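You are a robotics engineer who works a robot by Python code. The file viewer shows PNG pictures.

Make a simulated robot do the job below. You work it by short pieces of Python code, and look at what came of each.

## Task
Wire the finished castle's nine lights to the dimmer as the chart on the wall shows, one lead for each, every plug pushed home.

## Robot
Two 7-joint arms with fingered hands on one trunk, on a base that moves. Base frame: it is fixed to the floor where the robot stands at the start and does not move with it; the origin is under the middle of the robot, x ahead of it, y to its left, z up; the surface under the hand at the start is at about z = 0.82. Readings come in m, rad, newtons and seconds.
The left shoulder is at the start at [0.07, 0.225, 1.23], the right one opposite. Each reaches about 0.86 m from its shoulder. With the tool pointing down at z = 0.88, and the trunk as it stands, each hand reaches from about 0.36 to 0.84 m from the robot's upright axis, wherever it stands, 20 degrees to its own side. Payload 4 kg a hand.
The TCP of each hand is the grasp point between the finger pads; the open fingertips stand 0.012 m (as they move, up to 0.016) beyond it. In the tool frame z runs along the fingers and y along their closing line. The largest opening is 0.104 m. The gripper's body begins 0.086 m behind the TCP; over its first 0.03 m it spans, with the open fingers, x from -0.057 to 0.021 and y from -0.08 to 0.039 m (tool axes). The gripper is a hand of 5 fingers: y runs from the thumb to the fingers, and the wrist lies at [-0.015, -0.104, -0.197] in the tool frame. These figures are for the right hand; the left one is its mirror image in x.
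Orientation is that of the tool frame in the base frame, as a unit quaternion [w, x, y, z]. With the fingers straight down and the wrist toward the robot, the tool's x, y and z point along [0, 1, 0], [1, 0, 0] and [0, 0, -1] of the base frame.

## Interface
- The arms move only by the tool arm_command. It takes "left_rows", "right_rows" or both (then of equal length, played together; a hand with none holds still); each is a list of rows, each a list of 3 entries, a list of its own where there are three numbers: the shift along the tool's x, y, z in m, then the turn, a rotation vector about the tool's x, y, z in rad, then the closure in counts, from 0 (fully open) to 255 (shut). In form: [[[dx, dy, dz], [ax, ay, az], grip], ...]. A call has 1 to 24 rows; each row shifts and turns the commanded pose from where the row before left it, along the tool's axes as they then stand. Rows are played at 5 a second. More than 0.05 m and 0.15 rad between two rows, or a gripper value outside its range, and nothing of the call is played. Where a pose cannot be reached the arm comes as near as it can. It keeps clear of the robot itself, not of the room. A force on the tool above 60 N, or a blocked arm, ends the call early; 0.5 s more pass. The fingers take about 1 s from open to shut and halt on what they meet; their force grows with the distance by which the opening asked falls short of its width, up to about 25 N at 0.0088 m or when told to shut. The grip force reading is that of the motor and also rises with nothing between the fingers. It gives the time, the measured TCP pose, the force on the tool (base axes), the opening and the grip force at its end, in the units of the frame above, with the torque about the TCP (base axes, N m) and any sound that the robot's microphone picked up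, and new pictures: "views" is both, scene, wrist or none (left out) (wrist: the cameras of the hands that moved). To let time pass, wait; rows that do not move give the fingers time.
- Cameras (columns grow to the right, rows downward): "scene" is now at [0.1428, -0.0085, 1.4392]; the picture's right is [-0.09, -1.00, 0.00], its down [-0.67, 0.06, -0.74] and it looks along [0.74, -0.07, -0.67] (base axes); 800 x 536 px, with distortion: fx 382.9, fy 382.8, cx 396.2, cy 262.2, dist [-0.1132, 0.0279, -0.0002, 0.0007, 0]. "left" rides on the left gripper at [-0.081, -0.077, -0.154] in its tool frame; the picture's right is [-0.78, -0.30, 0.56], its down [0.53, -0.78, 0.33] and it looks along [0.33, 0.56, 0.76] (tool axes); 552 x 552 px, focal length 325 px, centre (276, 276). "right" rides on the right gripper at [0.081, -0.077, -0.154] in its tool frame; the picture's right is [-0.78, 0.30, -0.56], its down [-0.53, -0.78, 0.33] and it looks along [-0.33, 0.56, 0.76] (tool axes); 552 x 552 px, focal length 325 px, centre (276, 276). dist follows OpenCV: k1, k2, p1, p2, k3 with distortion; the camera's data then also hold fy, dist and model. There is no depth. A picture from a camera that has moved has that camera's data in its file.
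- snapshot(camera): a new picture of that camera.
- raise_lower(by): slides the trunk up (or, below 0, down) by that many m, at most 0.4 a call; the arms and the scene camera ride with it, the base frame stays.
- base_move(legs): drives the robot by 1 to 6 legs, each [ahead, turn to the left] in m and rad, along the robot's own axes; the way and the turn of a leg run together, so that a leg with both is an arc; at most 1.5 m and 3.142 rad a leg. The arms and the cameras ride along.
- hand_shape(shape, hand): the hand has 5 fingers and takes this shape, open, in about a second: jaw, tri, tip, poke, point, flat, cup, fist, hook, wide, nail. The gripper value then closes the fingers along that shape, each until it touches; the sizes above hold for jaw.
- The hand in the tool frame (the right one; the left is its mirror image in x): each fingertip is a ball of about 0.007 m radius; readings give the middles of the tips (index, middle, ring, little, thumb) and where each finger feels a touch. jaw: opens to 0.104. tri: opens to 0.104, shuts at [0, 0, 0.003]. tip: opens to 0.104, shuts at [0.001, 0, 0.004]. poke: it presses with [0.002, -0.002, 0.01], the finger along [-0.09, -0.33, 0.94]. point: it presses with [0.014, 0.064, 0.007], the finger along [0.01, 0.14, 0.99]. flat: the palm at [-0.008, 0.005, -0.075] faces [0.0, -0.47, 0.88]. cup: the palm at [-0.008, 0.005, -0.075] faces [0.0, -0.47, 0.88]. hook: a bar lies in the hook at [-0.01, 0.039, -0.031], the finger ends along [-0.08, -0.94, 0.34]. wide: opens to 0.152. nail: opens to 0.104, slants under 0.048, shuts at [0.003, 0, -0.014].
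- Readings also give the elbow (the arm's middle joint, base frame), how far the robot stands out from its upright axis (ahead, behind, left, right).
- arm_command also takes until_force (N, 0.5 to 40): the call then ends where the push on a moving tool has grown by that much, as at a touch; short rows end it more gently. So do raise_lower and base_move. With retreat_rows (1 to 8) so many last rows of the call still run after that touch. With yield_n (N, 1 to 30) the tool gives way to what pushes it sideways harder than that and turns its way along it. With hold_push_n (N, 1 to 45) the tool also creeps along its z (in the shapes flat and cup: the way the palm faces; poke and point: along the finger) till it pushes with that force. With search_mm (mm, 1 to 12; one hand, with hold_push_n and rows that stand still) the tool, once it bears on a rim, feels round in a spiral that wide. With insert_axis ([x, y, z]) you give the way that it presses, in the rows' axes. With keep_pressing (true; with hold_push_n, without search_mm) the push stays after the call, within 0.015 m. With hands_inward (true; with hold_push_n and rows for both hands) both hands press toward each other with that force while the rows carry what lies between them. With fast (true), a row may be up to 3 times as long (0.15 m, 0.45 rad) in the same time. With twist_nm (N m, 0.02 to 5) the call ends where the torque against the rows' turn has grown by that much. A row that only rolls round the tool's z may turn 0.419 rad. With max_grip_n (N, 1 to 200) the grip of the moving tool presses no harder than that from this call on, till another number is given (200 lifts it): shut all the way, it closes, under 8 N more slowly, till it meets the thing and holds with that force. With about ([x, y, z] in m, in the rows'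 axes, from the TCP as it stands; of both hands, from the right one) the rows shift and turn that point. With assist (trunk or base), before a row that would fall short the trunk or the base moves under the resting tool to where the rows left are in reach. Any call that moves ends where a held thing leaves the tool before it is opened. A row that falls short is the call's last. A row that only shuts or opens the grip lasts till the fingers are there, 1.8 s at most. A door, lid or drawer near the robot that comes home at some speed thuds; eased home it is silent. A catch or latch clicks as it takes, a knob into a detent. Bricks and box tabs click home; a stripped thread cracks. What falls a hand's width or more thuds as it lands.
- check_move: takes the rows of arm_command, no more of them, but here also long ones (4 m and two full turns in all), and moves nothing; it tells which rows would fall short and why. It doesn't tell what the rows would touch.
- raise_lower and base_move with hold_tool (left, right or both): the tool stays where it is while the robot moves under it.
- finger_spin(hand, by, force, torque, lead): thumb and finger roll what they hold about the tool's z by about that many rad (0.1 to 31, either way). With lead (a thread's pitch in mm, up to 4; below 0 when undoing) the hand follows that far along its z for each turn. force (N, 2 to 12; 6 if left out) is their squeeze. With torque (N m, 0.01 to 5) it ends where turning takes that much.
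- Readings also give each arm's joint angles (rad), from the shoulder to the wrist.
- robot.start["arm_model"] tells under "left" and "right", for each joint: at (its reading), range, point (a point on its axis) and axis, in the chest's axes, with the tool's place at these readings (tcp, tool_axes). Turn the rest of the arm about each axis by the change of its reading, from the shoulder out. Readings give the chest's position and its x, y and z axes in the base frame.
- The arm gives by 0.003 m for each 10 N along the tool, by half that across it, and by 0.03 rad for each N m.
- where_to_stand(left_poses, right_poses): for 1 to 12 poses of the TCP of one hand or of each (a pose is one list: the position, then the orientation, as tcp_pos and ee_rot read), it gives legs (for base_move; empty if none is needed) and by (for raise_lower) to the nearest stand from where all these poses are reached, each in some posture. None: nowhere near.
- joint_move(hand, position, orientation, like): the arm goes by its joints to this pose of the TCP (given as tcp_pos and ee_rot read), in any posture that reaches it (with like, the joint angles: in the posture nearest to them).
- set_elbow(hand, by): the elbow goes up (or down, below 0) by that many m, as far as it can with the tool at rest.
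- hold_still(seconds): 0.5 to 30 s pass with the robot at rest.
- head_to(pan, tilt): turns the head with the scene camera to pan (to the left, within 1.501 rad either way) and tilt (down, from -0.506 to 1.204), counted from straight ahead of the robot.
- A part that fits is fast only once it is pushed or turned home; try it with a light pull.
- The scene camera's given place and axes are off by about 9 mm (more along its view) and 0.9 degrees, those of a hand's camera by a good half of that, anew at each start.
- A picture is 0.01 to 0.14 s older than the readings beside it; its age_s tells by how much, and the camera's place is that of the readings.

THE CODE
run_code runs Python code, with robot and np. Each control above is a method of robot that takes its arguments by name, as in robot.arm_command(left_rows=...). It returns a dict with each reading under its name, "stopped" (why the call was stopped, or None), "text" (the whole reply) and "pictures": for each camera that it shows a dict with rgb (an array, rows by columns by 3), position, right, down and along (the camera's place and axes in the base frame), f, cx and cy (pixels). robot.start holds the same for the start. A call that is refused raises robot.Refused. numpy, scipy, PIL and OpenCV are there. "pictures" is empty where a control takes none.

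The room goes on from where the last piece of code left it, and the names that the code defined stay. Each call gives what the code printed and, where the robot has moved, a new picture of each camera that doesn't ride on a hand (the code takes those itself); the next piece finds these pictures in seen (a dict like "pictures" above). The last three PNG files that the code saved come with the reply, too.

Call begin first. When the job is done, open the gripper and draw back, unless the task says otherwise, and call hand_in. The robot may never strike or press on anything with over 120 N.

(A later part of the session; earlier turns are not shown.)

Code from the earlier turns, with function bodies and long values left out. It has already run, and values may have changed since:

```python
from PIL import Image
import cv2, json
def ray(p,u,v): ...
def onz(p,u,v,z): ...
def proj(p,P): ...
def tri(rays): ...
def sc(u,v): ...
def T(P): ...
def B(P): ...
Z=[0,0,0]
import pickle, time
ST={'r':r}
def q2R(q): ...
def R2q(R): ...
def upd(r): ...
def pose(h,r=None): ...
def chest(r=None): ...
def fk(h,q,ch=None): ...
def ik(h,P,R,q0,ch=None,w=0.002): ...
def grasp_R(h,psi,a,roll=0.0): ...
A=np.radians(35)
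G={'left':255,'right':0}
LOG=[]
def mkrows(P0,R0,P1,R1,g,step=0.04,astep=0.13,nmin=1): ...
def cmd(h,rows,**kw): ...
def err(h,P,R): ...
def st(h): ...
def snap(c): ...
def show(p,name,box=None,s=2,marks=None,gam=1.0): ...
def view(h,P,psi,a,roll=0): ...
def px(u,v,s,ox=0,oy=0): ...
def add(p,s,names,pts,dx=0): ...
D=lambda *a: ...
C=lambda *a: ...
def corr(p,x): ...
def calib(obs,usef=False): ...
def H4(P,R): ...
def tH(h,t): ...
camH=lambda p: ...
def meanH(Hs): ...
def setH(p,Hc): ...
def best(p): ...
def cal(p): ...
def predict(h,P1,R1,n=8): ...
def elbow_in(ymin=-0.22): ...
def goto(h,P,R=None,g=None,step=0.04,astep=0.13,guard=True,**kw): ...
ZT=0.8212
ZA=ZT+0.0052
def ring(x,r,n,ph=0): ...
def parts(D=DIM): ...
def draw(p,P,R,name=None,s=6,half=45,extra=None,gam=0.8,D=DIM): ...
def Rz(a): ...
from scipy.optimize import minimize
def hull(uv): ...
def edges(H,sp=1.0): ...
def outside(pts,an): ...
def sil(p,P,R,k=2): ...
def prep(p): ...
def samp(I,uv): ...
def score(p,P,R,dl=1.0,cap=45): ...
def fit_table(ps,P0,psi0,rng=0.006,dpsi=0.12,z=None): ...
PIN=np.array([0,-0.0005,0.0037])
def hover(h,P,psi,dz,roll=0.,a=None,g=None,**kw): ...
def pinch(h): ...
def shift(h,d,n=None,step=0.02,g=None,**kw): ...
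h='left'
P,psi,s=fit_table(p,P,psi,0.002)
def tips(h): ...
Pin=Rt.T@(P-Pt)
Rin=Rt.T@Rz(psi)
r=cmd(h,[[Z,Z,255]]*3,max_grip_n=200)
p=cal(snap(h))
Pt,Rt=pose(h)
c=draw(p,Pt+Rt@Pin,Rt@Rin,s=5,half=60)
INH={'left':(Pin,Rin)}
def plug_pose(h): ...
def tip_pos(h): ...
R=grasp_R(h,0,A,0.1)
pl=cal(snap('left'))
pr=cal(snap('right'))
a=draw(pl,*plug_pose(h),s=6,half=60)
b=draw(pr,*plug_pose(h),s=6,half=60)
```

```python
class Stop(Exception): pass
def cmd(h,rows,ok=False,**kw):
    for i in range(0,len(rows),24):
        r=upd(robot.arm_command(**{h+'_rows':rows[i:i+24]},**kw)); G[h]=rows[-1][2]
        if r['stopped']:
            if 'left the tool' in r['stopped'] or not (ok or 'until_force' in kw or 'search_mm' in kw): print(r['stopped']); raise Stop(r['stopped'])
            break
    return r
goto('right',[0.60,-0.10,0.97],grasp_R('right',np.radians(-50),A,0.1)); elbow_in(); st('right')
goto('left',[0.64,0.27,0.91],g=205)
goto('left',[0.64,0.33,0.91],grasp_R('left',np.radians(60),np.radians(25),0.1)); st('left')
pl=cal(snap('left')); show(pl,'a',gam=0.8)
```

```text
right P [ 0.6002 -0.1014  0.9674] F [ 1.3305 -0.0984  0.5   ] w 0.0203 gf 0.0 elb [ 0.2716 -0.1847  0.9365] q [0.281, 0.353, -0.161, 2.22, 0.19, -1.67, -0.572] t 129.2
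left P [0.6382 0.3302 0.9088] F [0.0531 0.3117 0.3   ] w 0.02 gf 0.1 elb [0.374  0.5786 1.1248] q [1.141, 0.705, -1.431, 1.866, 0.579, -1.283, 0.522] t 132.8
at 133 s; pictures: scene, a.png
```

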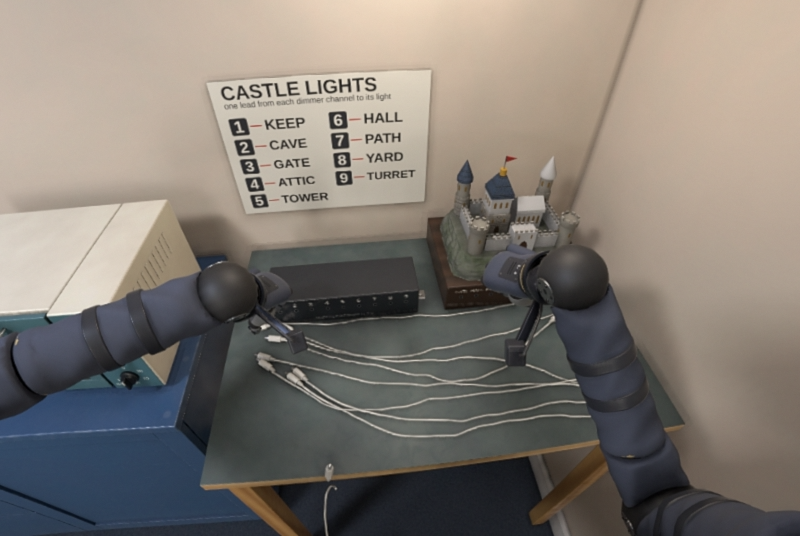

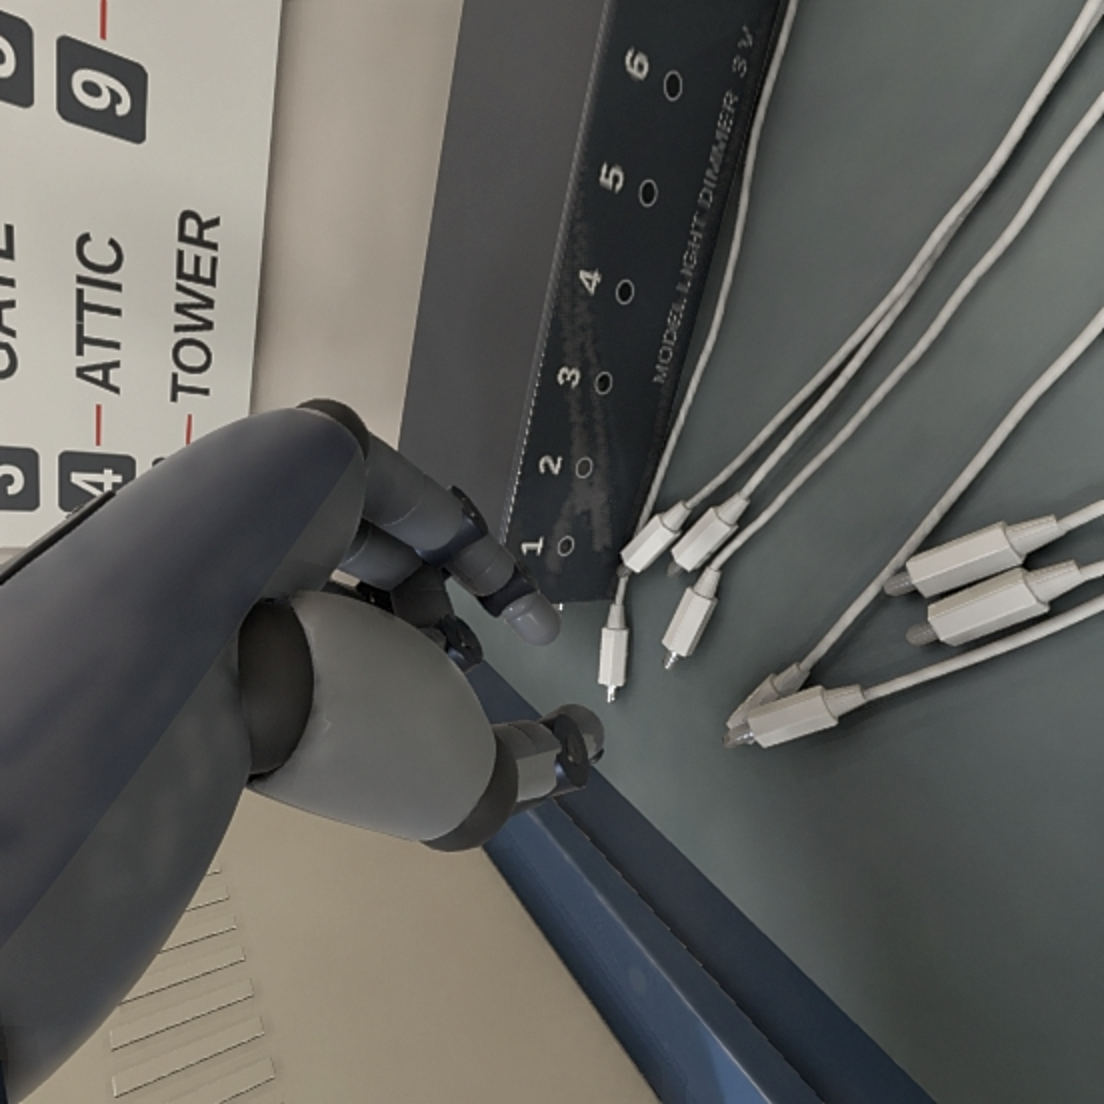

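```python
print(ST['r']['text'])
s1=snap('scene'); r=upd(robot.hold_still(seconds=2)); s2=snap('scene'); print(r['text'][-400:])
a=show(s1,None,(170,250,700,536),2.4); b=show(s2,None,(170,250,700,536),2.4)
Image.fromarray(np.vstack([a,b])).save('a.png')
pr=cal(snap('right')); show(pr,'b',gam=0.8)
```

```text
clock: 132.8
left_tcp_pos: [0.6811, 0.2291, 0.9088]
left_ee_rot: [-0.14, 0.883, 0.411, 0.176]
left_wrist_force: [0.1, 0.3, 0.3]
left_torque: [0.02, 0.0, 0.02]
left_grip_width: 0.02
left_grasp_force: 0.1
left_shape: tip
left_fingertips: [[0.0002, 0.0172, 0.0039], [0.008, -0.0039, -0.0473], [0.0249, -0.0077, -0.0551], [0.0362, -0.0077, -0.0624], [0.0, -0.0179, 0.0034]]
left_joint angles: [1.141, 0.705, -1.431, 1.866, 0.579, -1.283, 0.522]
left_elbow: [0.4578, 0.5148, 1.1248]
right_tcp_pos: [0.5773, -0.1909, 0.9678]
right_ee_rot: [0.236, 0.456, 0.837, -0.19]
right_wrist_force: [-0.1, -0.9, 0.8]
right_torque: [0.01, -0.01, 0.02]
right_grip_width: 0.0203
right_grasp_force: 0.0
right_shape: tip
right_fingertips: [[-0.0002, 0.0163, 0.0037], [-0.0078, -0.0037, -0.0469], [-0.0246, -0.0074, -0.055], [-0.0368, -0.0079, -0.0625], [0.0003, -0.0182, 0.0035]]
right_joint angles: [0.279, 0.353, -0.164, 2.218, 0.188, -1.667, -0.574]
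right_elbow: [0.2361, -0.2211, 0.9366]
left joints allow a turn about the tool's z of: [3.316, -1.222]
trunk travel left (down, up): [-0.725, 0.215]
robot x, y, heading: [0.1015, 0.1303, -0.11]
stands out: [0.609, 0.27, 0.491, 0.402]
chest position: [0.1016, 0.1296, 1.2306]
chest axes: [[0.9936, -0.1132, -0.0002], [0.1132, 0.9936, 0.0001], [0.0002, -0.0001, 1.0]]
head pan, tilt: [-0.152, 0.752]
s: [0.279, 0.353, -0.164, 2.218, 0.188, -1.667, -0.574]
right_elbow: [0.2361, -0.2211, 0.9366]
trunk travel left (down, up): [-0.725, 0.215]
robot x, y, heading: [0.1015, 0.1303, -0.11]
stands out: [0.609, 0.27, 0.491, 0.402]
chest position: [0.1015, 0.1297, 1.2306]
chest axes: [[0.9936, -0.1132, -0.0002], [0.1132, 0.9936, 0.0], [0.0002, 0.0, 1.0]]
head pan, tilt: [-0.152, 0.752]
heard: thud, thud
at 140 s; pictures: scene, a.png, b.png
```

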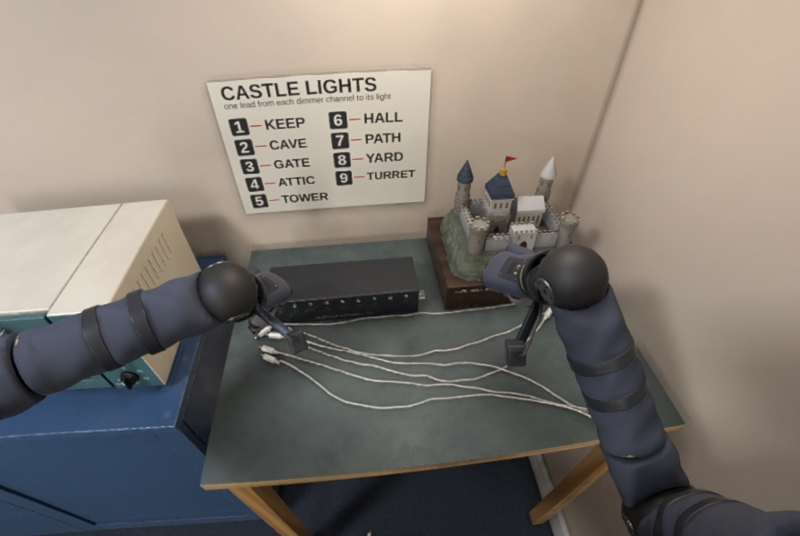

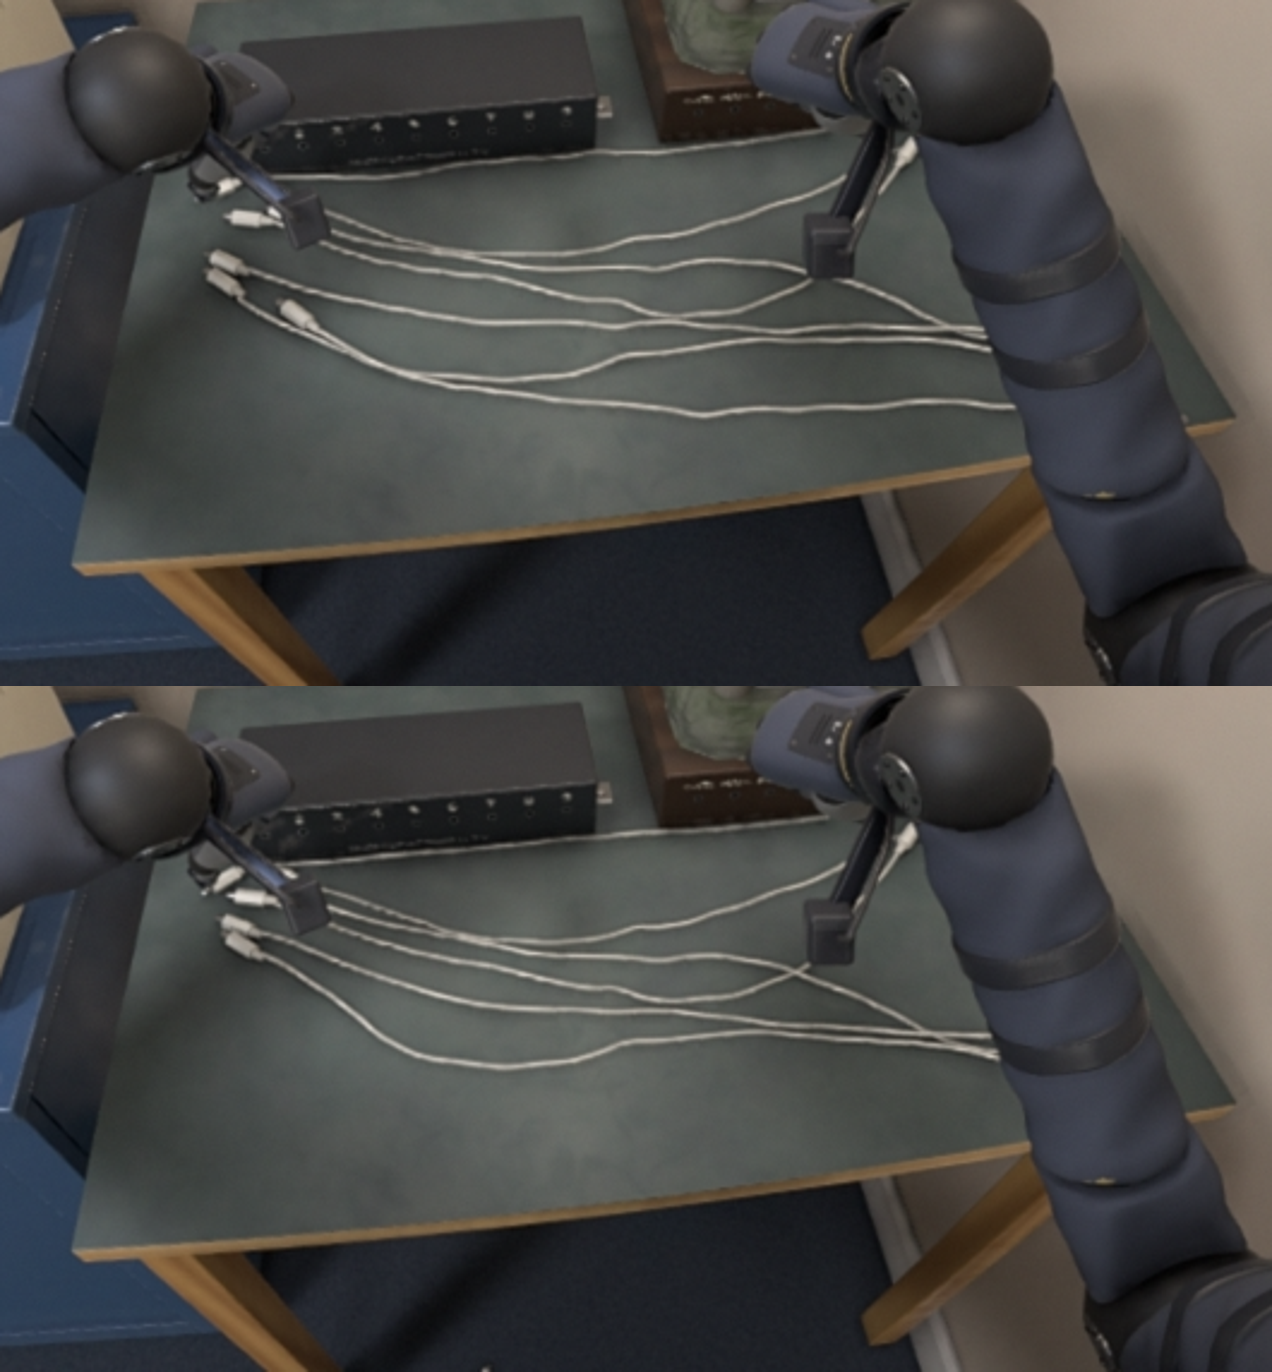

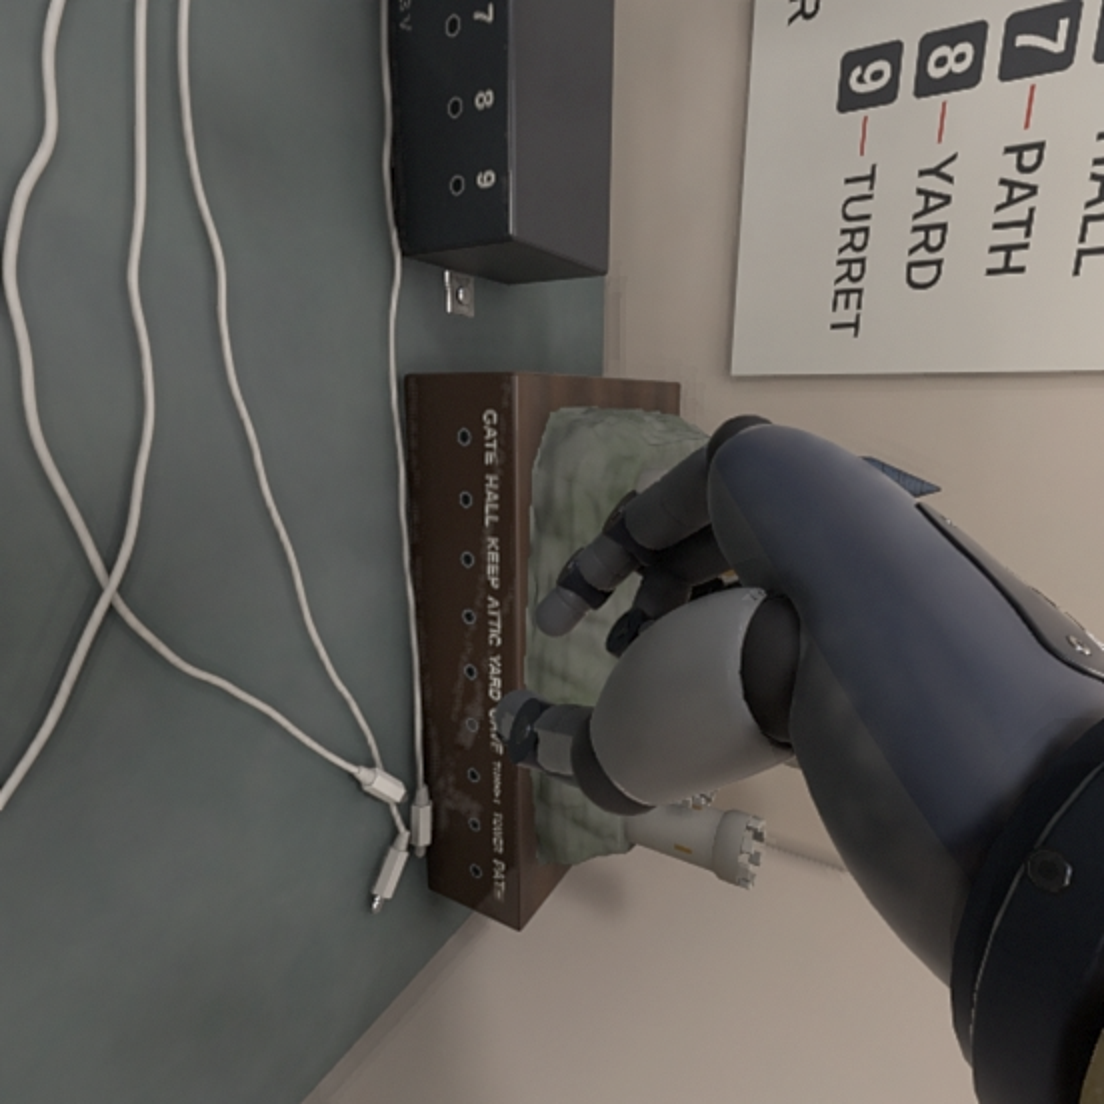

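```python
burst=[snap('left') for i in range(4)]
goto('right',[0.62,-0.27,1.02],grasp_R('right',np.radians(-70),np.radians(15),0.1)); st('right')
pr=cal(snap('right')); 
r=upd(robot.head_to(pan=-0.15,tilt=1.1)); print(r['clock'],r['text'][-60:])
s=snap('scene'); burst.append(snap('left')); pr2=cal(snap('right'))
Image.fromarray(np.hstack([show(b,None,(280,220,480,420),1.9) for b in burst])).save('a.png')
Image.fromarray(np.hstack([show(pr,None,s=1.5),show(pr2,None,s=1.5)])).save('b.png')
show(s,'c',(100,0,800,500),2,gam=0.7)
```

```text
right P [ 0.621  -0.2693  1.0196] F [-0.2051 -0.6387 -0.2   ] w 0.0203 gf 0.1 elb [ 0.3271 -0.2297  0.9908] q [0.525, 0.483, 0.288, 1.868, 0.482, -1.892, -0.543] t 145.0
146.3 01], [0.0002, -0.0001, 1.0]]
head pan, tilt: [-0.152, 1.098]
at 147 s; pictures: scene, a.png, b.png, c.png
```

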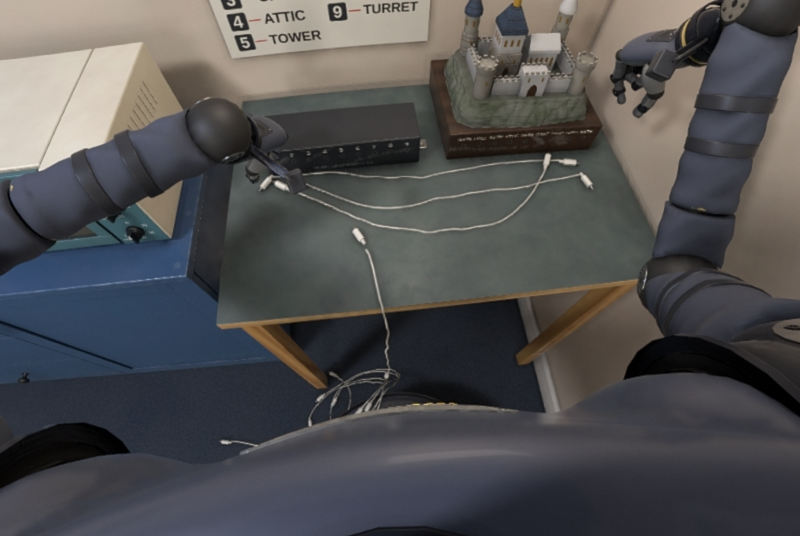

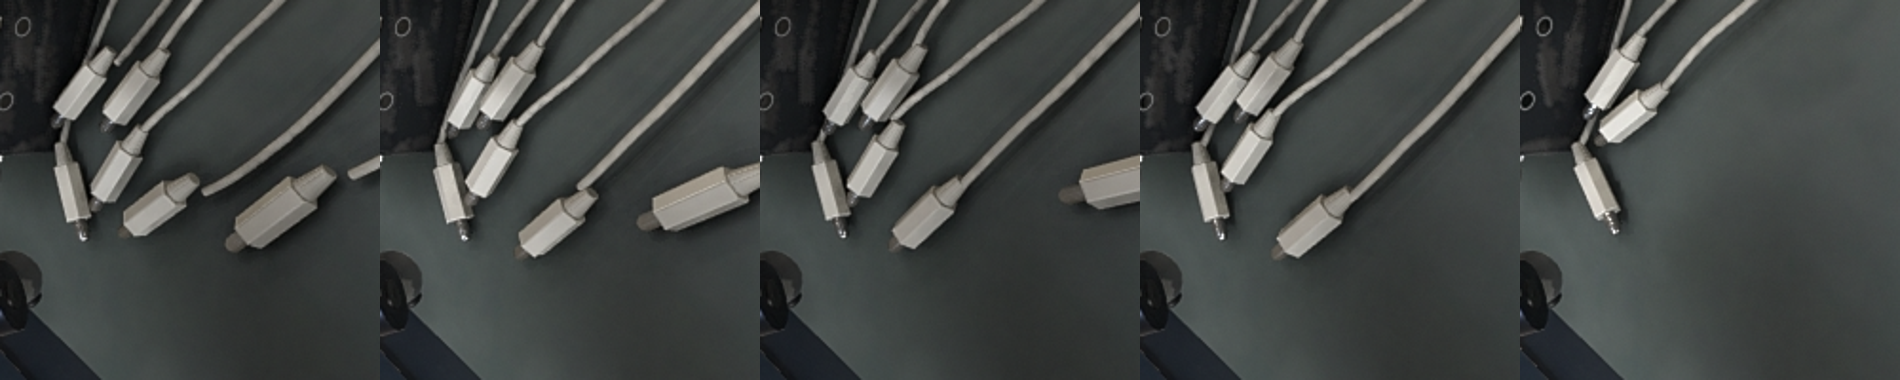

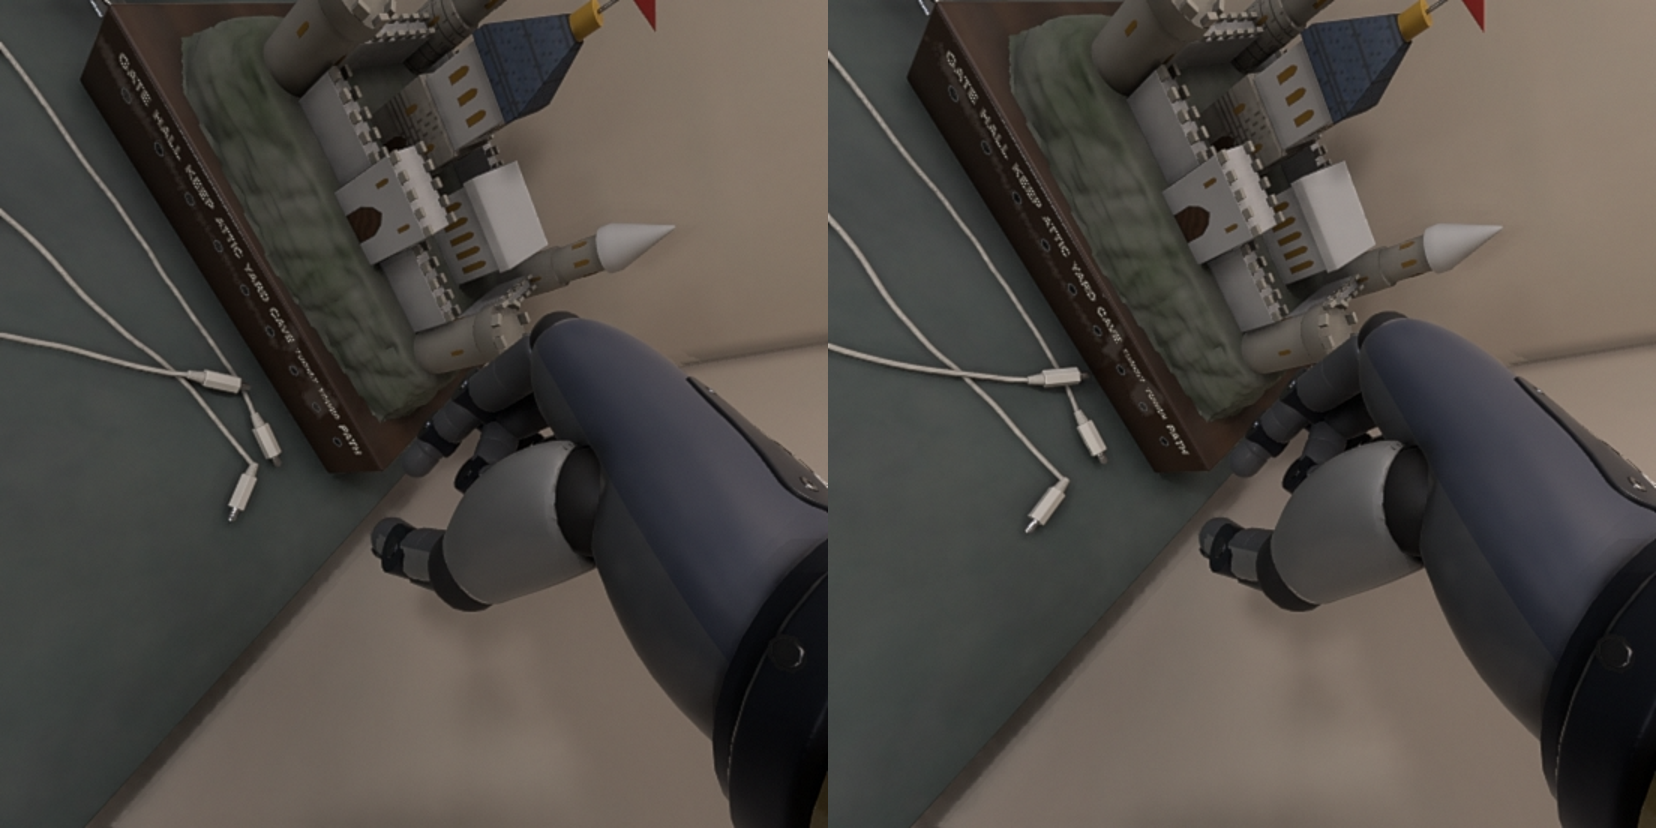

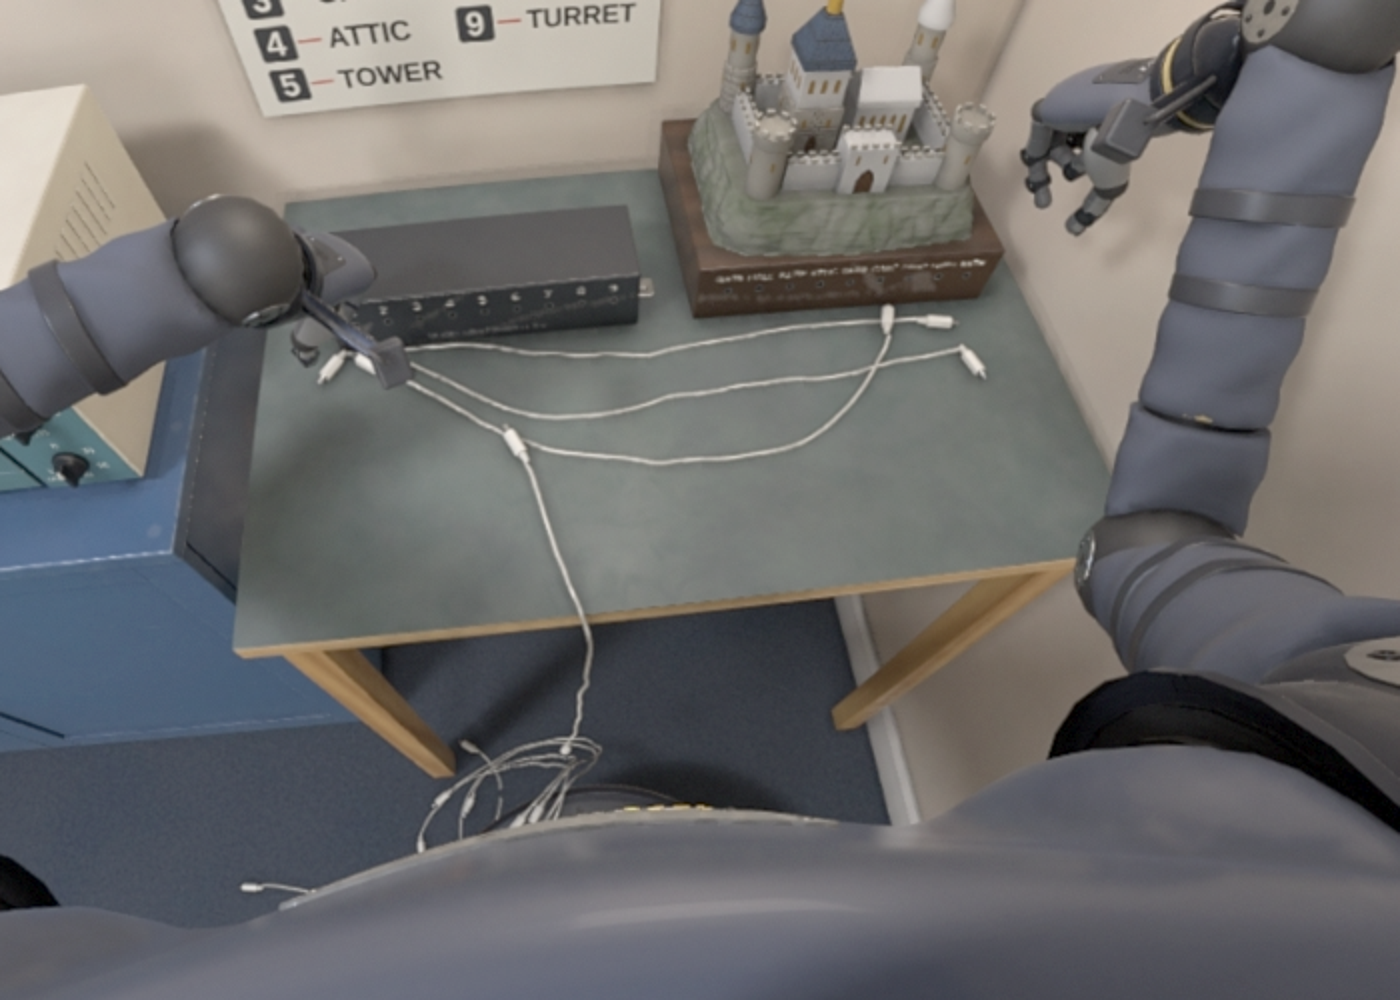

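```python
ims=[];ims2=[]
for i in range(6):
    s=snap('scene'); ims.append(show(s,None,(190,120,660,470),1.35,gam=0.8))
    r=upd(robot.hold_still(seconds=1.0)); print(r['clock'],r.get('heard'))
Image.fromarray(np.vstack([np.hstack(ims[:3]),np.hstack(ims[3:])])).save('a.png')
```

```text
151.2 None
152.5 None
153.9 None
155.1 None
156.3 None
157.5 None
at 158 s; pictures: scene, a.png
```

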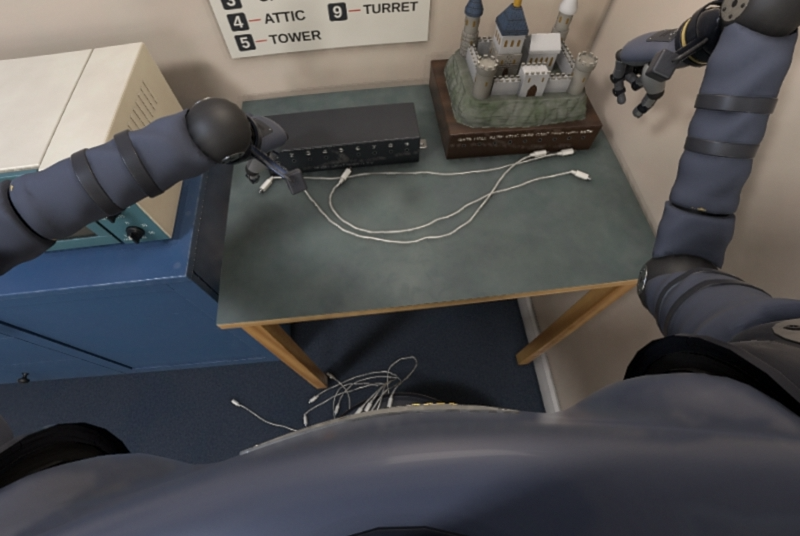

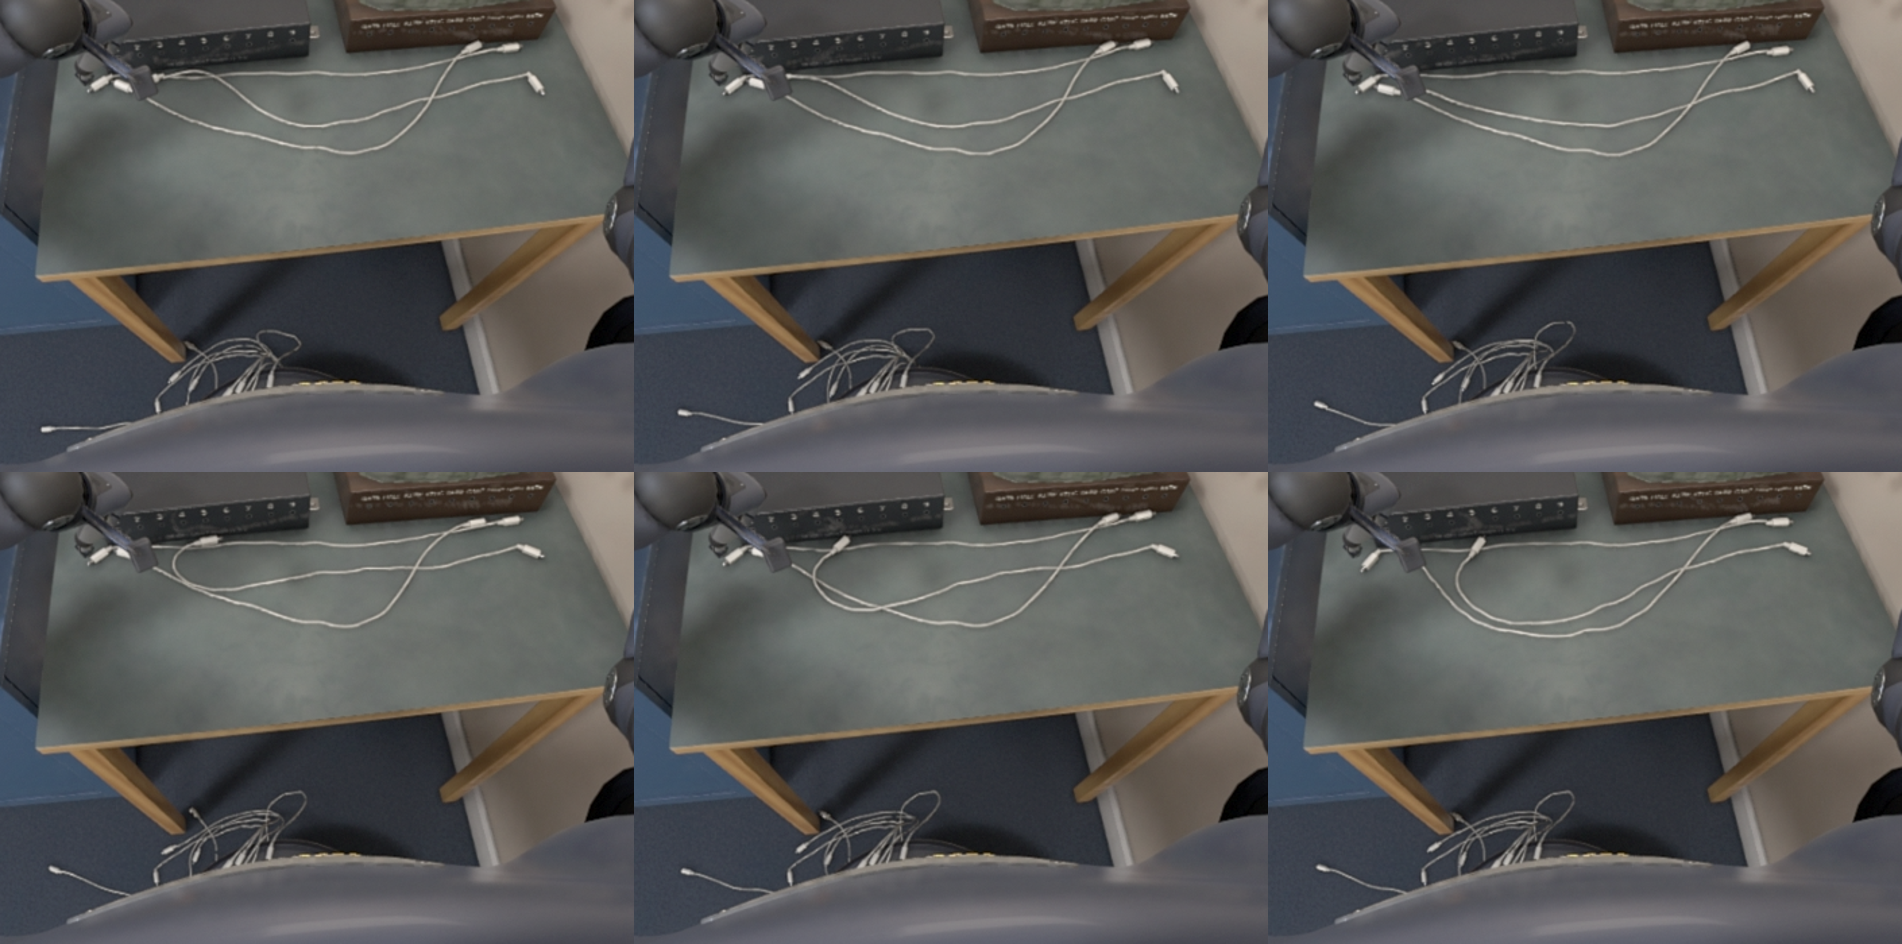

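```python
def snap(c):
    r=robot.snapshot(camera=c); p=dict(r['pictures'][c])
    for k in ['position','right','down','along']: p[k]=T(p[k])
    p['cam']=c; p['text']=r['text']; p['taken']=r['taken']
    if c!='scene': p['P'],p['R']=pose(c)
    LOG.append(p); p['id']=len(LOG)-1
    return p
t0=time.time()
bl=[snap('left') for i in range(10)]
print(time.time()-t0,[ (b['taken'],b['age_s']) for b in bl],bl[0]['text'])
r=upd(robot.hold_still(seconds=0.5)); print(r['clock'])
ims=[show(b,None,(280,160,460,400),2.1) for b in bl]
Image.fromarray(np.vstack([np.hstack(ims[:5]),np.hstack(ims[5:])])).save('a.png')
```

```text
59.15854239463806 [('', 0.028), ('', 0.029), ('', 0.032), ('', 0.046), ('', 0.026), ('', 0.02), ('', 0.033), ('', 0.037), ('', 0.05), ('', 0.031)] taken
162.2
at 162 s; pictures: scene, a.png
```

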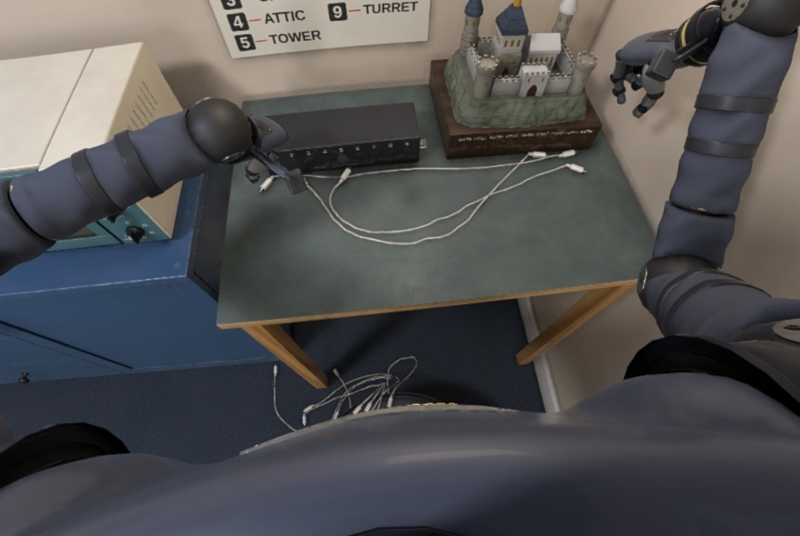

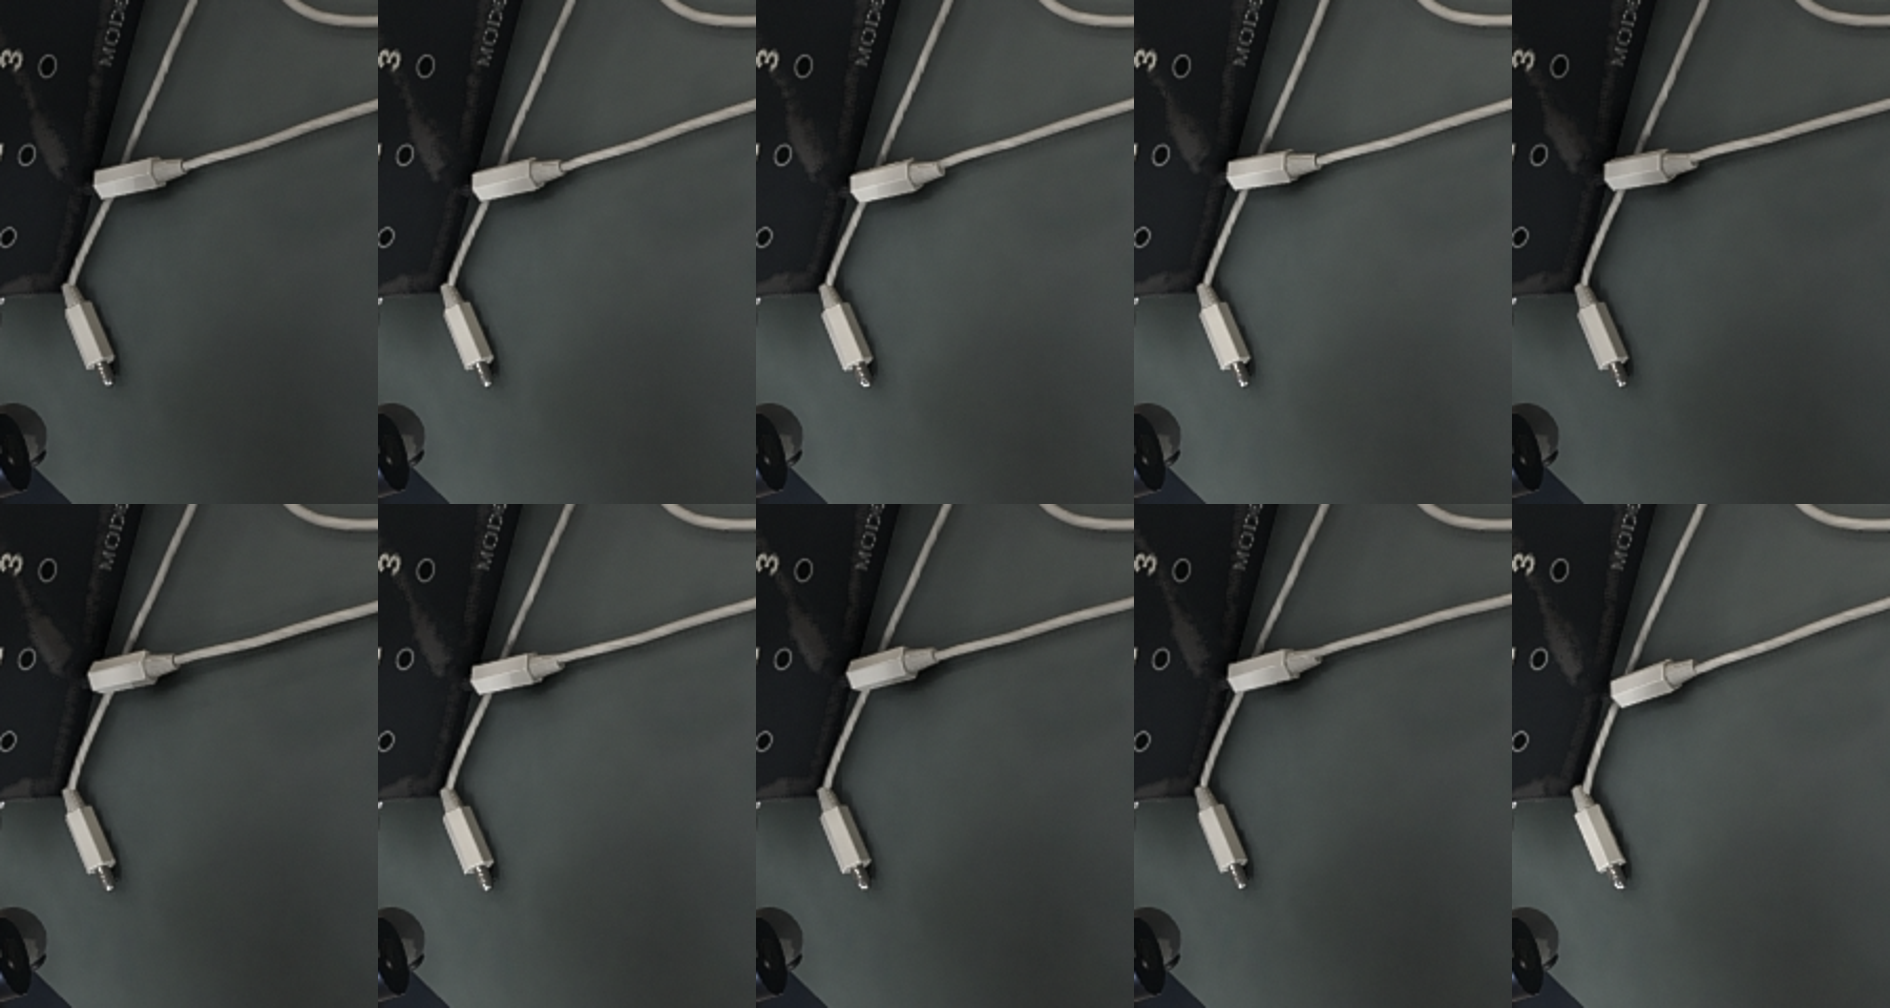

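```python
def topview(p,C,z,half=0.05,res=0.0005):
    n=int(2*half/res); g=(np.arange(n)-n/2+.5)*res
    XX,YY=np.meshgrid(C[0]-g,C[1]-g,indexing='ij')     # up = +X, left = +Y
    W=np.stack([XX.ravel(),YY.ravel(),np.full(n*n,z)],1)
    uv=proj(p,W).astype(np.float32).reshape(n,n,2)
    uv[(((W-p['position'])@p['along'])<0.02).reshape(n,n)]=-10
    return cv2.remap(p['rgb'],uv[...,0],uv[...,1],cv2.INTER_LINEAR),XX,YY
def fit_fast(p,P0,psi0,z,free_z=False):
    def pz(x):
        return np.array([P0[0]+x[0]*1e-3,P0[1]+x[1]*1e-3,z]),Rz(psi0+x[2]*0.05)
    def f(x,dl): return -score(p,*pz(x),dl,45 if dl>1.5 else 80)
    x=np.zeros(3)
    for dl,sz in [(2.5,2.0),(1.0,0.7)]:
        s=minimize(f,x,args=(dl,),method='Nelder-Mead',options=dict(initial_simplex=np.vstack([x,x+np.eye(3)*sz]),xatol=0.15,fatol=2e-3,maxfev=70));x=s.x
    return pz(x)[0],psi0+x[2]*0.05,-s.fun
def find_plugs(p,C,z=None,half=0.05,nmax=4,minscore=0.3):
    z=ZA if z is None else z; res=0.0005 if half<=0.06 else 0.001
    im,XX,YY=topview(p,C,z,half,res); f=im.astype(np.float32)
    I=f[...,0]; k=int(0.03/res)|1
    top=cv2.morphologyEx(I,cv2.MORPH_TOPHAT,cv2.getStructuringElement(cv2.MORPH_RECT,(k,k)))
    m=((top>45)&(I>100)).astype(np.uint8)
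    k=int(0.008/res)|1
    o=cv2.morphologyEx(m,cv2.MORPH_OPEN,cv2.getStructuringElement(cv2.MORPH_ELLIPSE,(k,k)))
    n,lab=cv2.connectedComponents(o); c=[]
    for i in range(1,n):
        s=lab==i; ar=s.sum()*res*res*1e6
        if ar<120: continue
        pts=np.stack([XX[s],YY[s]],1); mu=pts.mean(0); w,v=np.linalg.eigh(np.cov(pts.T))
        c.append((np.linalg.norm(mu-np.array(C)[:2]),mu,np.arctan2(v[1,1],v[0,1]),ar))
    out=[]
    for d,mu,a,ar in sorted(c,key=lambda t:t[0])[:nmax]:
        g=[(score(p,np.r_[mu+e*np.array([np.cos(b),np.sin(b)]),z],Rz(b),2.5),b,e) for b0 in (a,a+np.pi) for b in (b0-.3,b0,b0+.3) for e in (0,0.003)]
        fits=[fit_fast(p,mu+e*np.array([np.cos(b),np.sin(b)]),b,z) for _,b,e in (max(g[:6]),max(g[6:]))]
        P,psi,s=max(fits,key=lambda t:t[2]); psi=(psi+np.pi)%(2*np.pi)-np.pi
        if s>minscore: out.append((P,psi,s,min(t[2] for t in fits)))
    return out
# sphere model of the left hand in shape tip (mirror x for the right), at an opening of 0.012
def chain(*a):
    o=[]
    for u,v in zip(a[:-1],a[1:]): o+=list(np.linspace(u,v,4))
    return o
HS_th=np.array(chain([0,-.0143,.003,.0078],[0,-.033,-.015,.010],[0,-.048,-.05,.0115],[0,-.05,-.075,.017]))
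HS_ix=np.array(chain([0,.0132,.0046,.0068],[0,.023,-.008,.007],[-.002,.031,-.035,.008],[-.005,.027,-.088,.012]))
HS_rest=np.array(chain([.010,-.004,-.047,.007],[.010,.004,-.033,.008],[.012,.029,-.035,.008],[.012,.027,-.09,.012])+chain([.025,-.007,-.055,.007],[.026,.002,-.04,.008],[.029,.027,-.042,.008],[.03,.025,-.092,.012])
    +chain([.036,-.008,-.062,.007],[.04,0,-.049,.008],[.046,.022,-.053,.008],[.046,.02,-.097,.012])+chain([.0,-.02,-.11,.022],[.035,-.02,-.11,.022])+chain([.015,-.05,-.125,.036],[.015,-.104,-.197,.046])+[[-.081,-.077,-.154,.025],[-.089,-.09,-.172,.025]])
def spheres(h,P,R,w=0.012):
    a=HS_th.copy();b=HS_ix.copy();e=(w-0.012)/2
    a[:,1]-=e*np.clip(1+a[:,2]/0.09,0,1);b[:,1]+=e*np.clip(1+b[:,2]/0.09,0,1)
    S=np.vstack([a,b,HS_rest])
    if h=='right':S[:,0]*=-1
    return S[:,:3]@R.T+P,S[:,3]
BOX={'dimmer':([.702,.043,.82],[.81,.341,.888]),'base':([.705,-.322,.82],[.93,-.013,.889]),'rock':([.722,-.305,.88],[.91,-.03,.938]),'castle':([.742,-.285,.93],[.9,-.05,1.12]),
     'wallR':([-1,-.6,0],[1.2,-.398,2]),'wallB':([.96,-1,0],[1.2,2,2]),'table':([.415,-.38,.79],[.96,.415,.8205]),'oven':([.68,.61,.68],[.96,1.1,.97]),'cab':([.56,.54,0],[.96,1.9,.70])}
def clear(h,P,R,w=0.012,skip=('table',)):
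    c,r=spheres(h,P,R,w); o=[]
    for k,(lo,hi) in BOX.items():
        if k in skip: continue
        q=np.maximum(np.array(lo)-c,c-np.array(hi)); d=np.linalg.norm(np.maximum(q,0),axis=1)+np.minimum(q.max(1),0)-r
        o.append((round(float(d.min()),4),k,int(d.argmin())))
    return min(o)
t0=time.time(); q=cal(bl[-1]); f=find_plugs(q,[0.67,0.33],half=0.06); print(time.time()-t0)
for x in f: print(x)
R=grasp_R('left',np.radians(10),A,0.1)
goto('left',np.array([0.665,0.285,0.862])-R@PIN,R,g=190); st('left')
t0=time.time();p=cal(snap('left'));print('snap',time.time()-t0)
f=find_plugs(p,[0.675,0.285],half=0.06)
for x in f: print(x)
show(p,'a',gam=0.8)
if f: Image.fromarray(np.hstack([draw(p,x[0],Rz(x[1]),s=4) for x in f])).save('b.png')
```

```text
0.5086019039154053
(array([0.6815, 0.3485, 0.8264]), np.float64(2.4933983237561588), np.float64(0.7754132899737557), np.float64(0.6163744979026556))
(array([0.6802, 0.2865, 0.8264]), np.float64(0.5630276402450063), np.float64(0.7910344783114345), np.float64(0.5987329764983118))
left P [0.6639 0.2821 0.8635] F [-0.0988 -0.0152  0.3   ] w 0.025 gf 0.2 elb [0.3738 0.5888 1.1413] q [1.232, 0.74, -1.695, 1.716, 0.829, -0.55, -0.351] t 167.5
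snap 1.8501968383789062
(array([0.6441, 0.3234, 0.8264]), np.float64(0.7631454059906972), np.float64(0.6406124525343645), np.float64(0.4463886916412998))
(array([0.6838, 0.343 , 0.8264]), np.float64(-0.39741678114954837), np.float64(0.333837589932996), np.float64(0.2677949213855875))
at 168 s; pictures: scene, a.png, b.png
```

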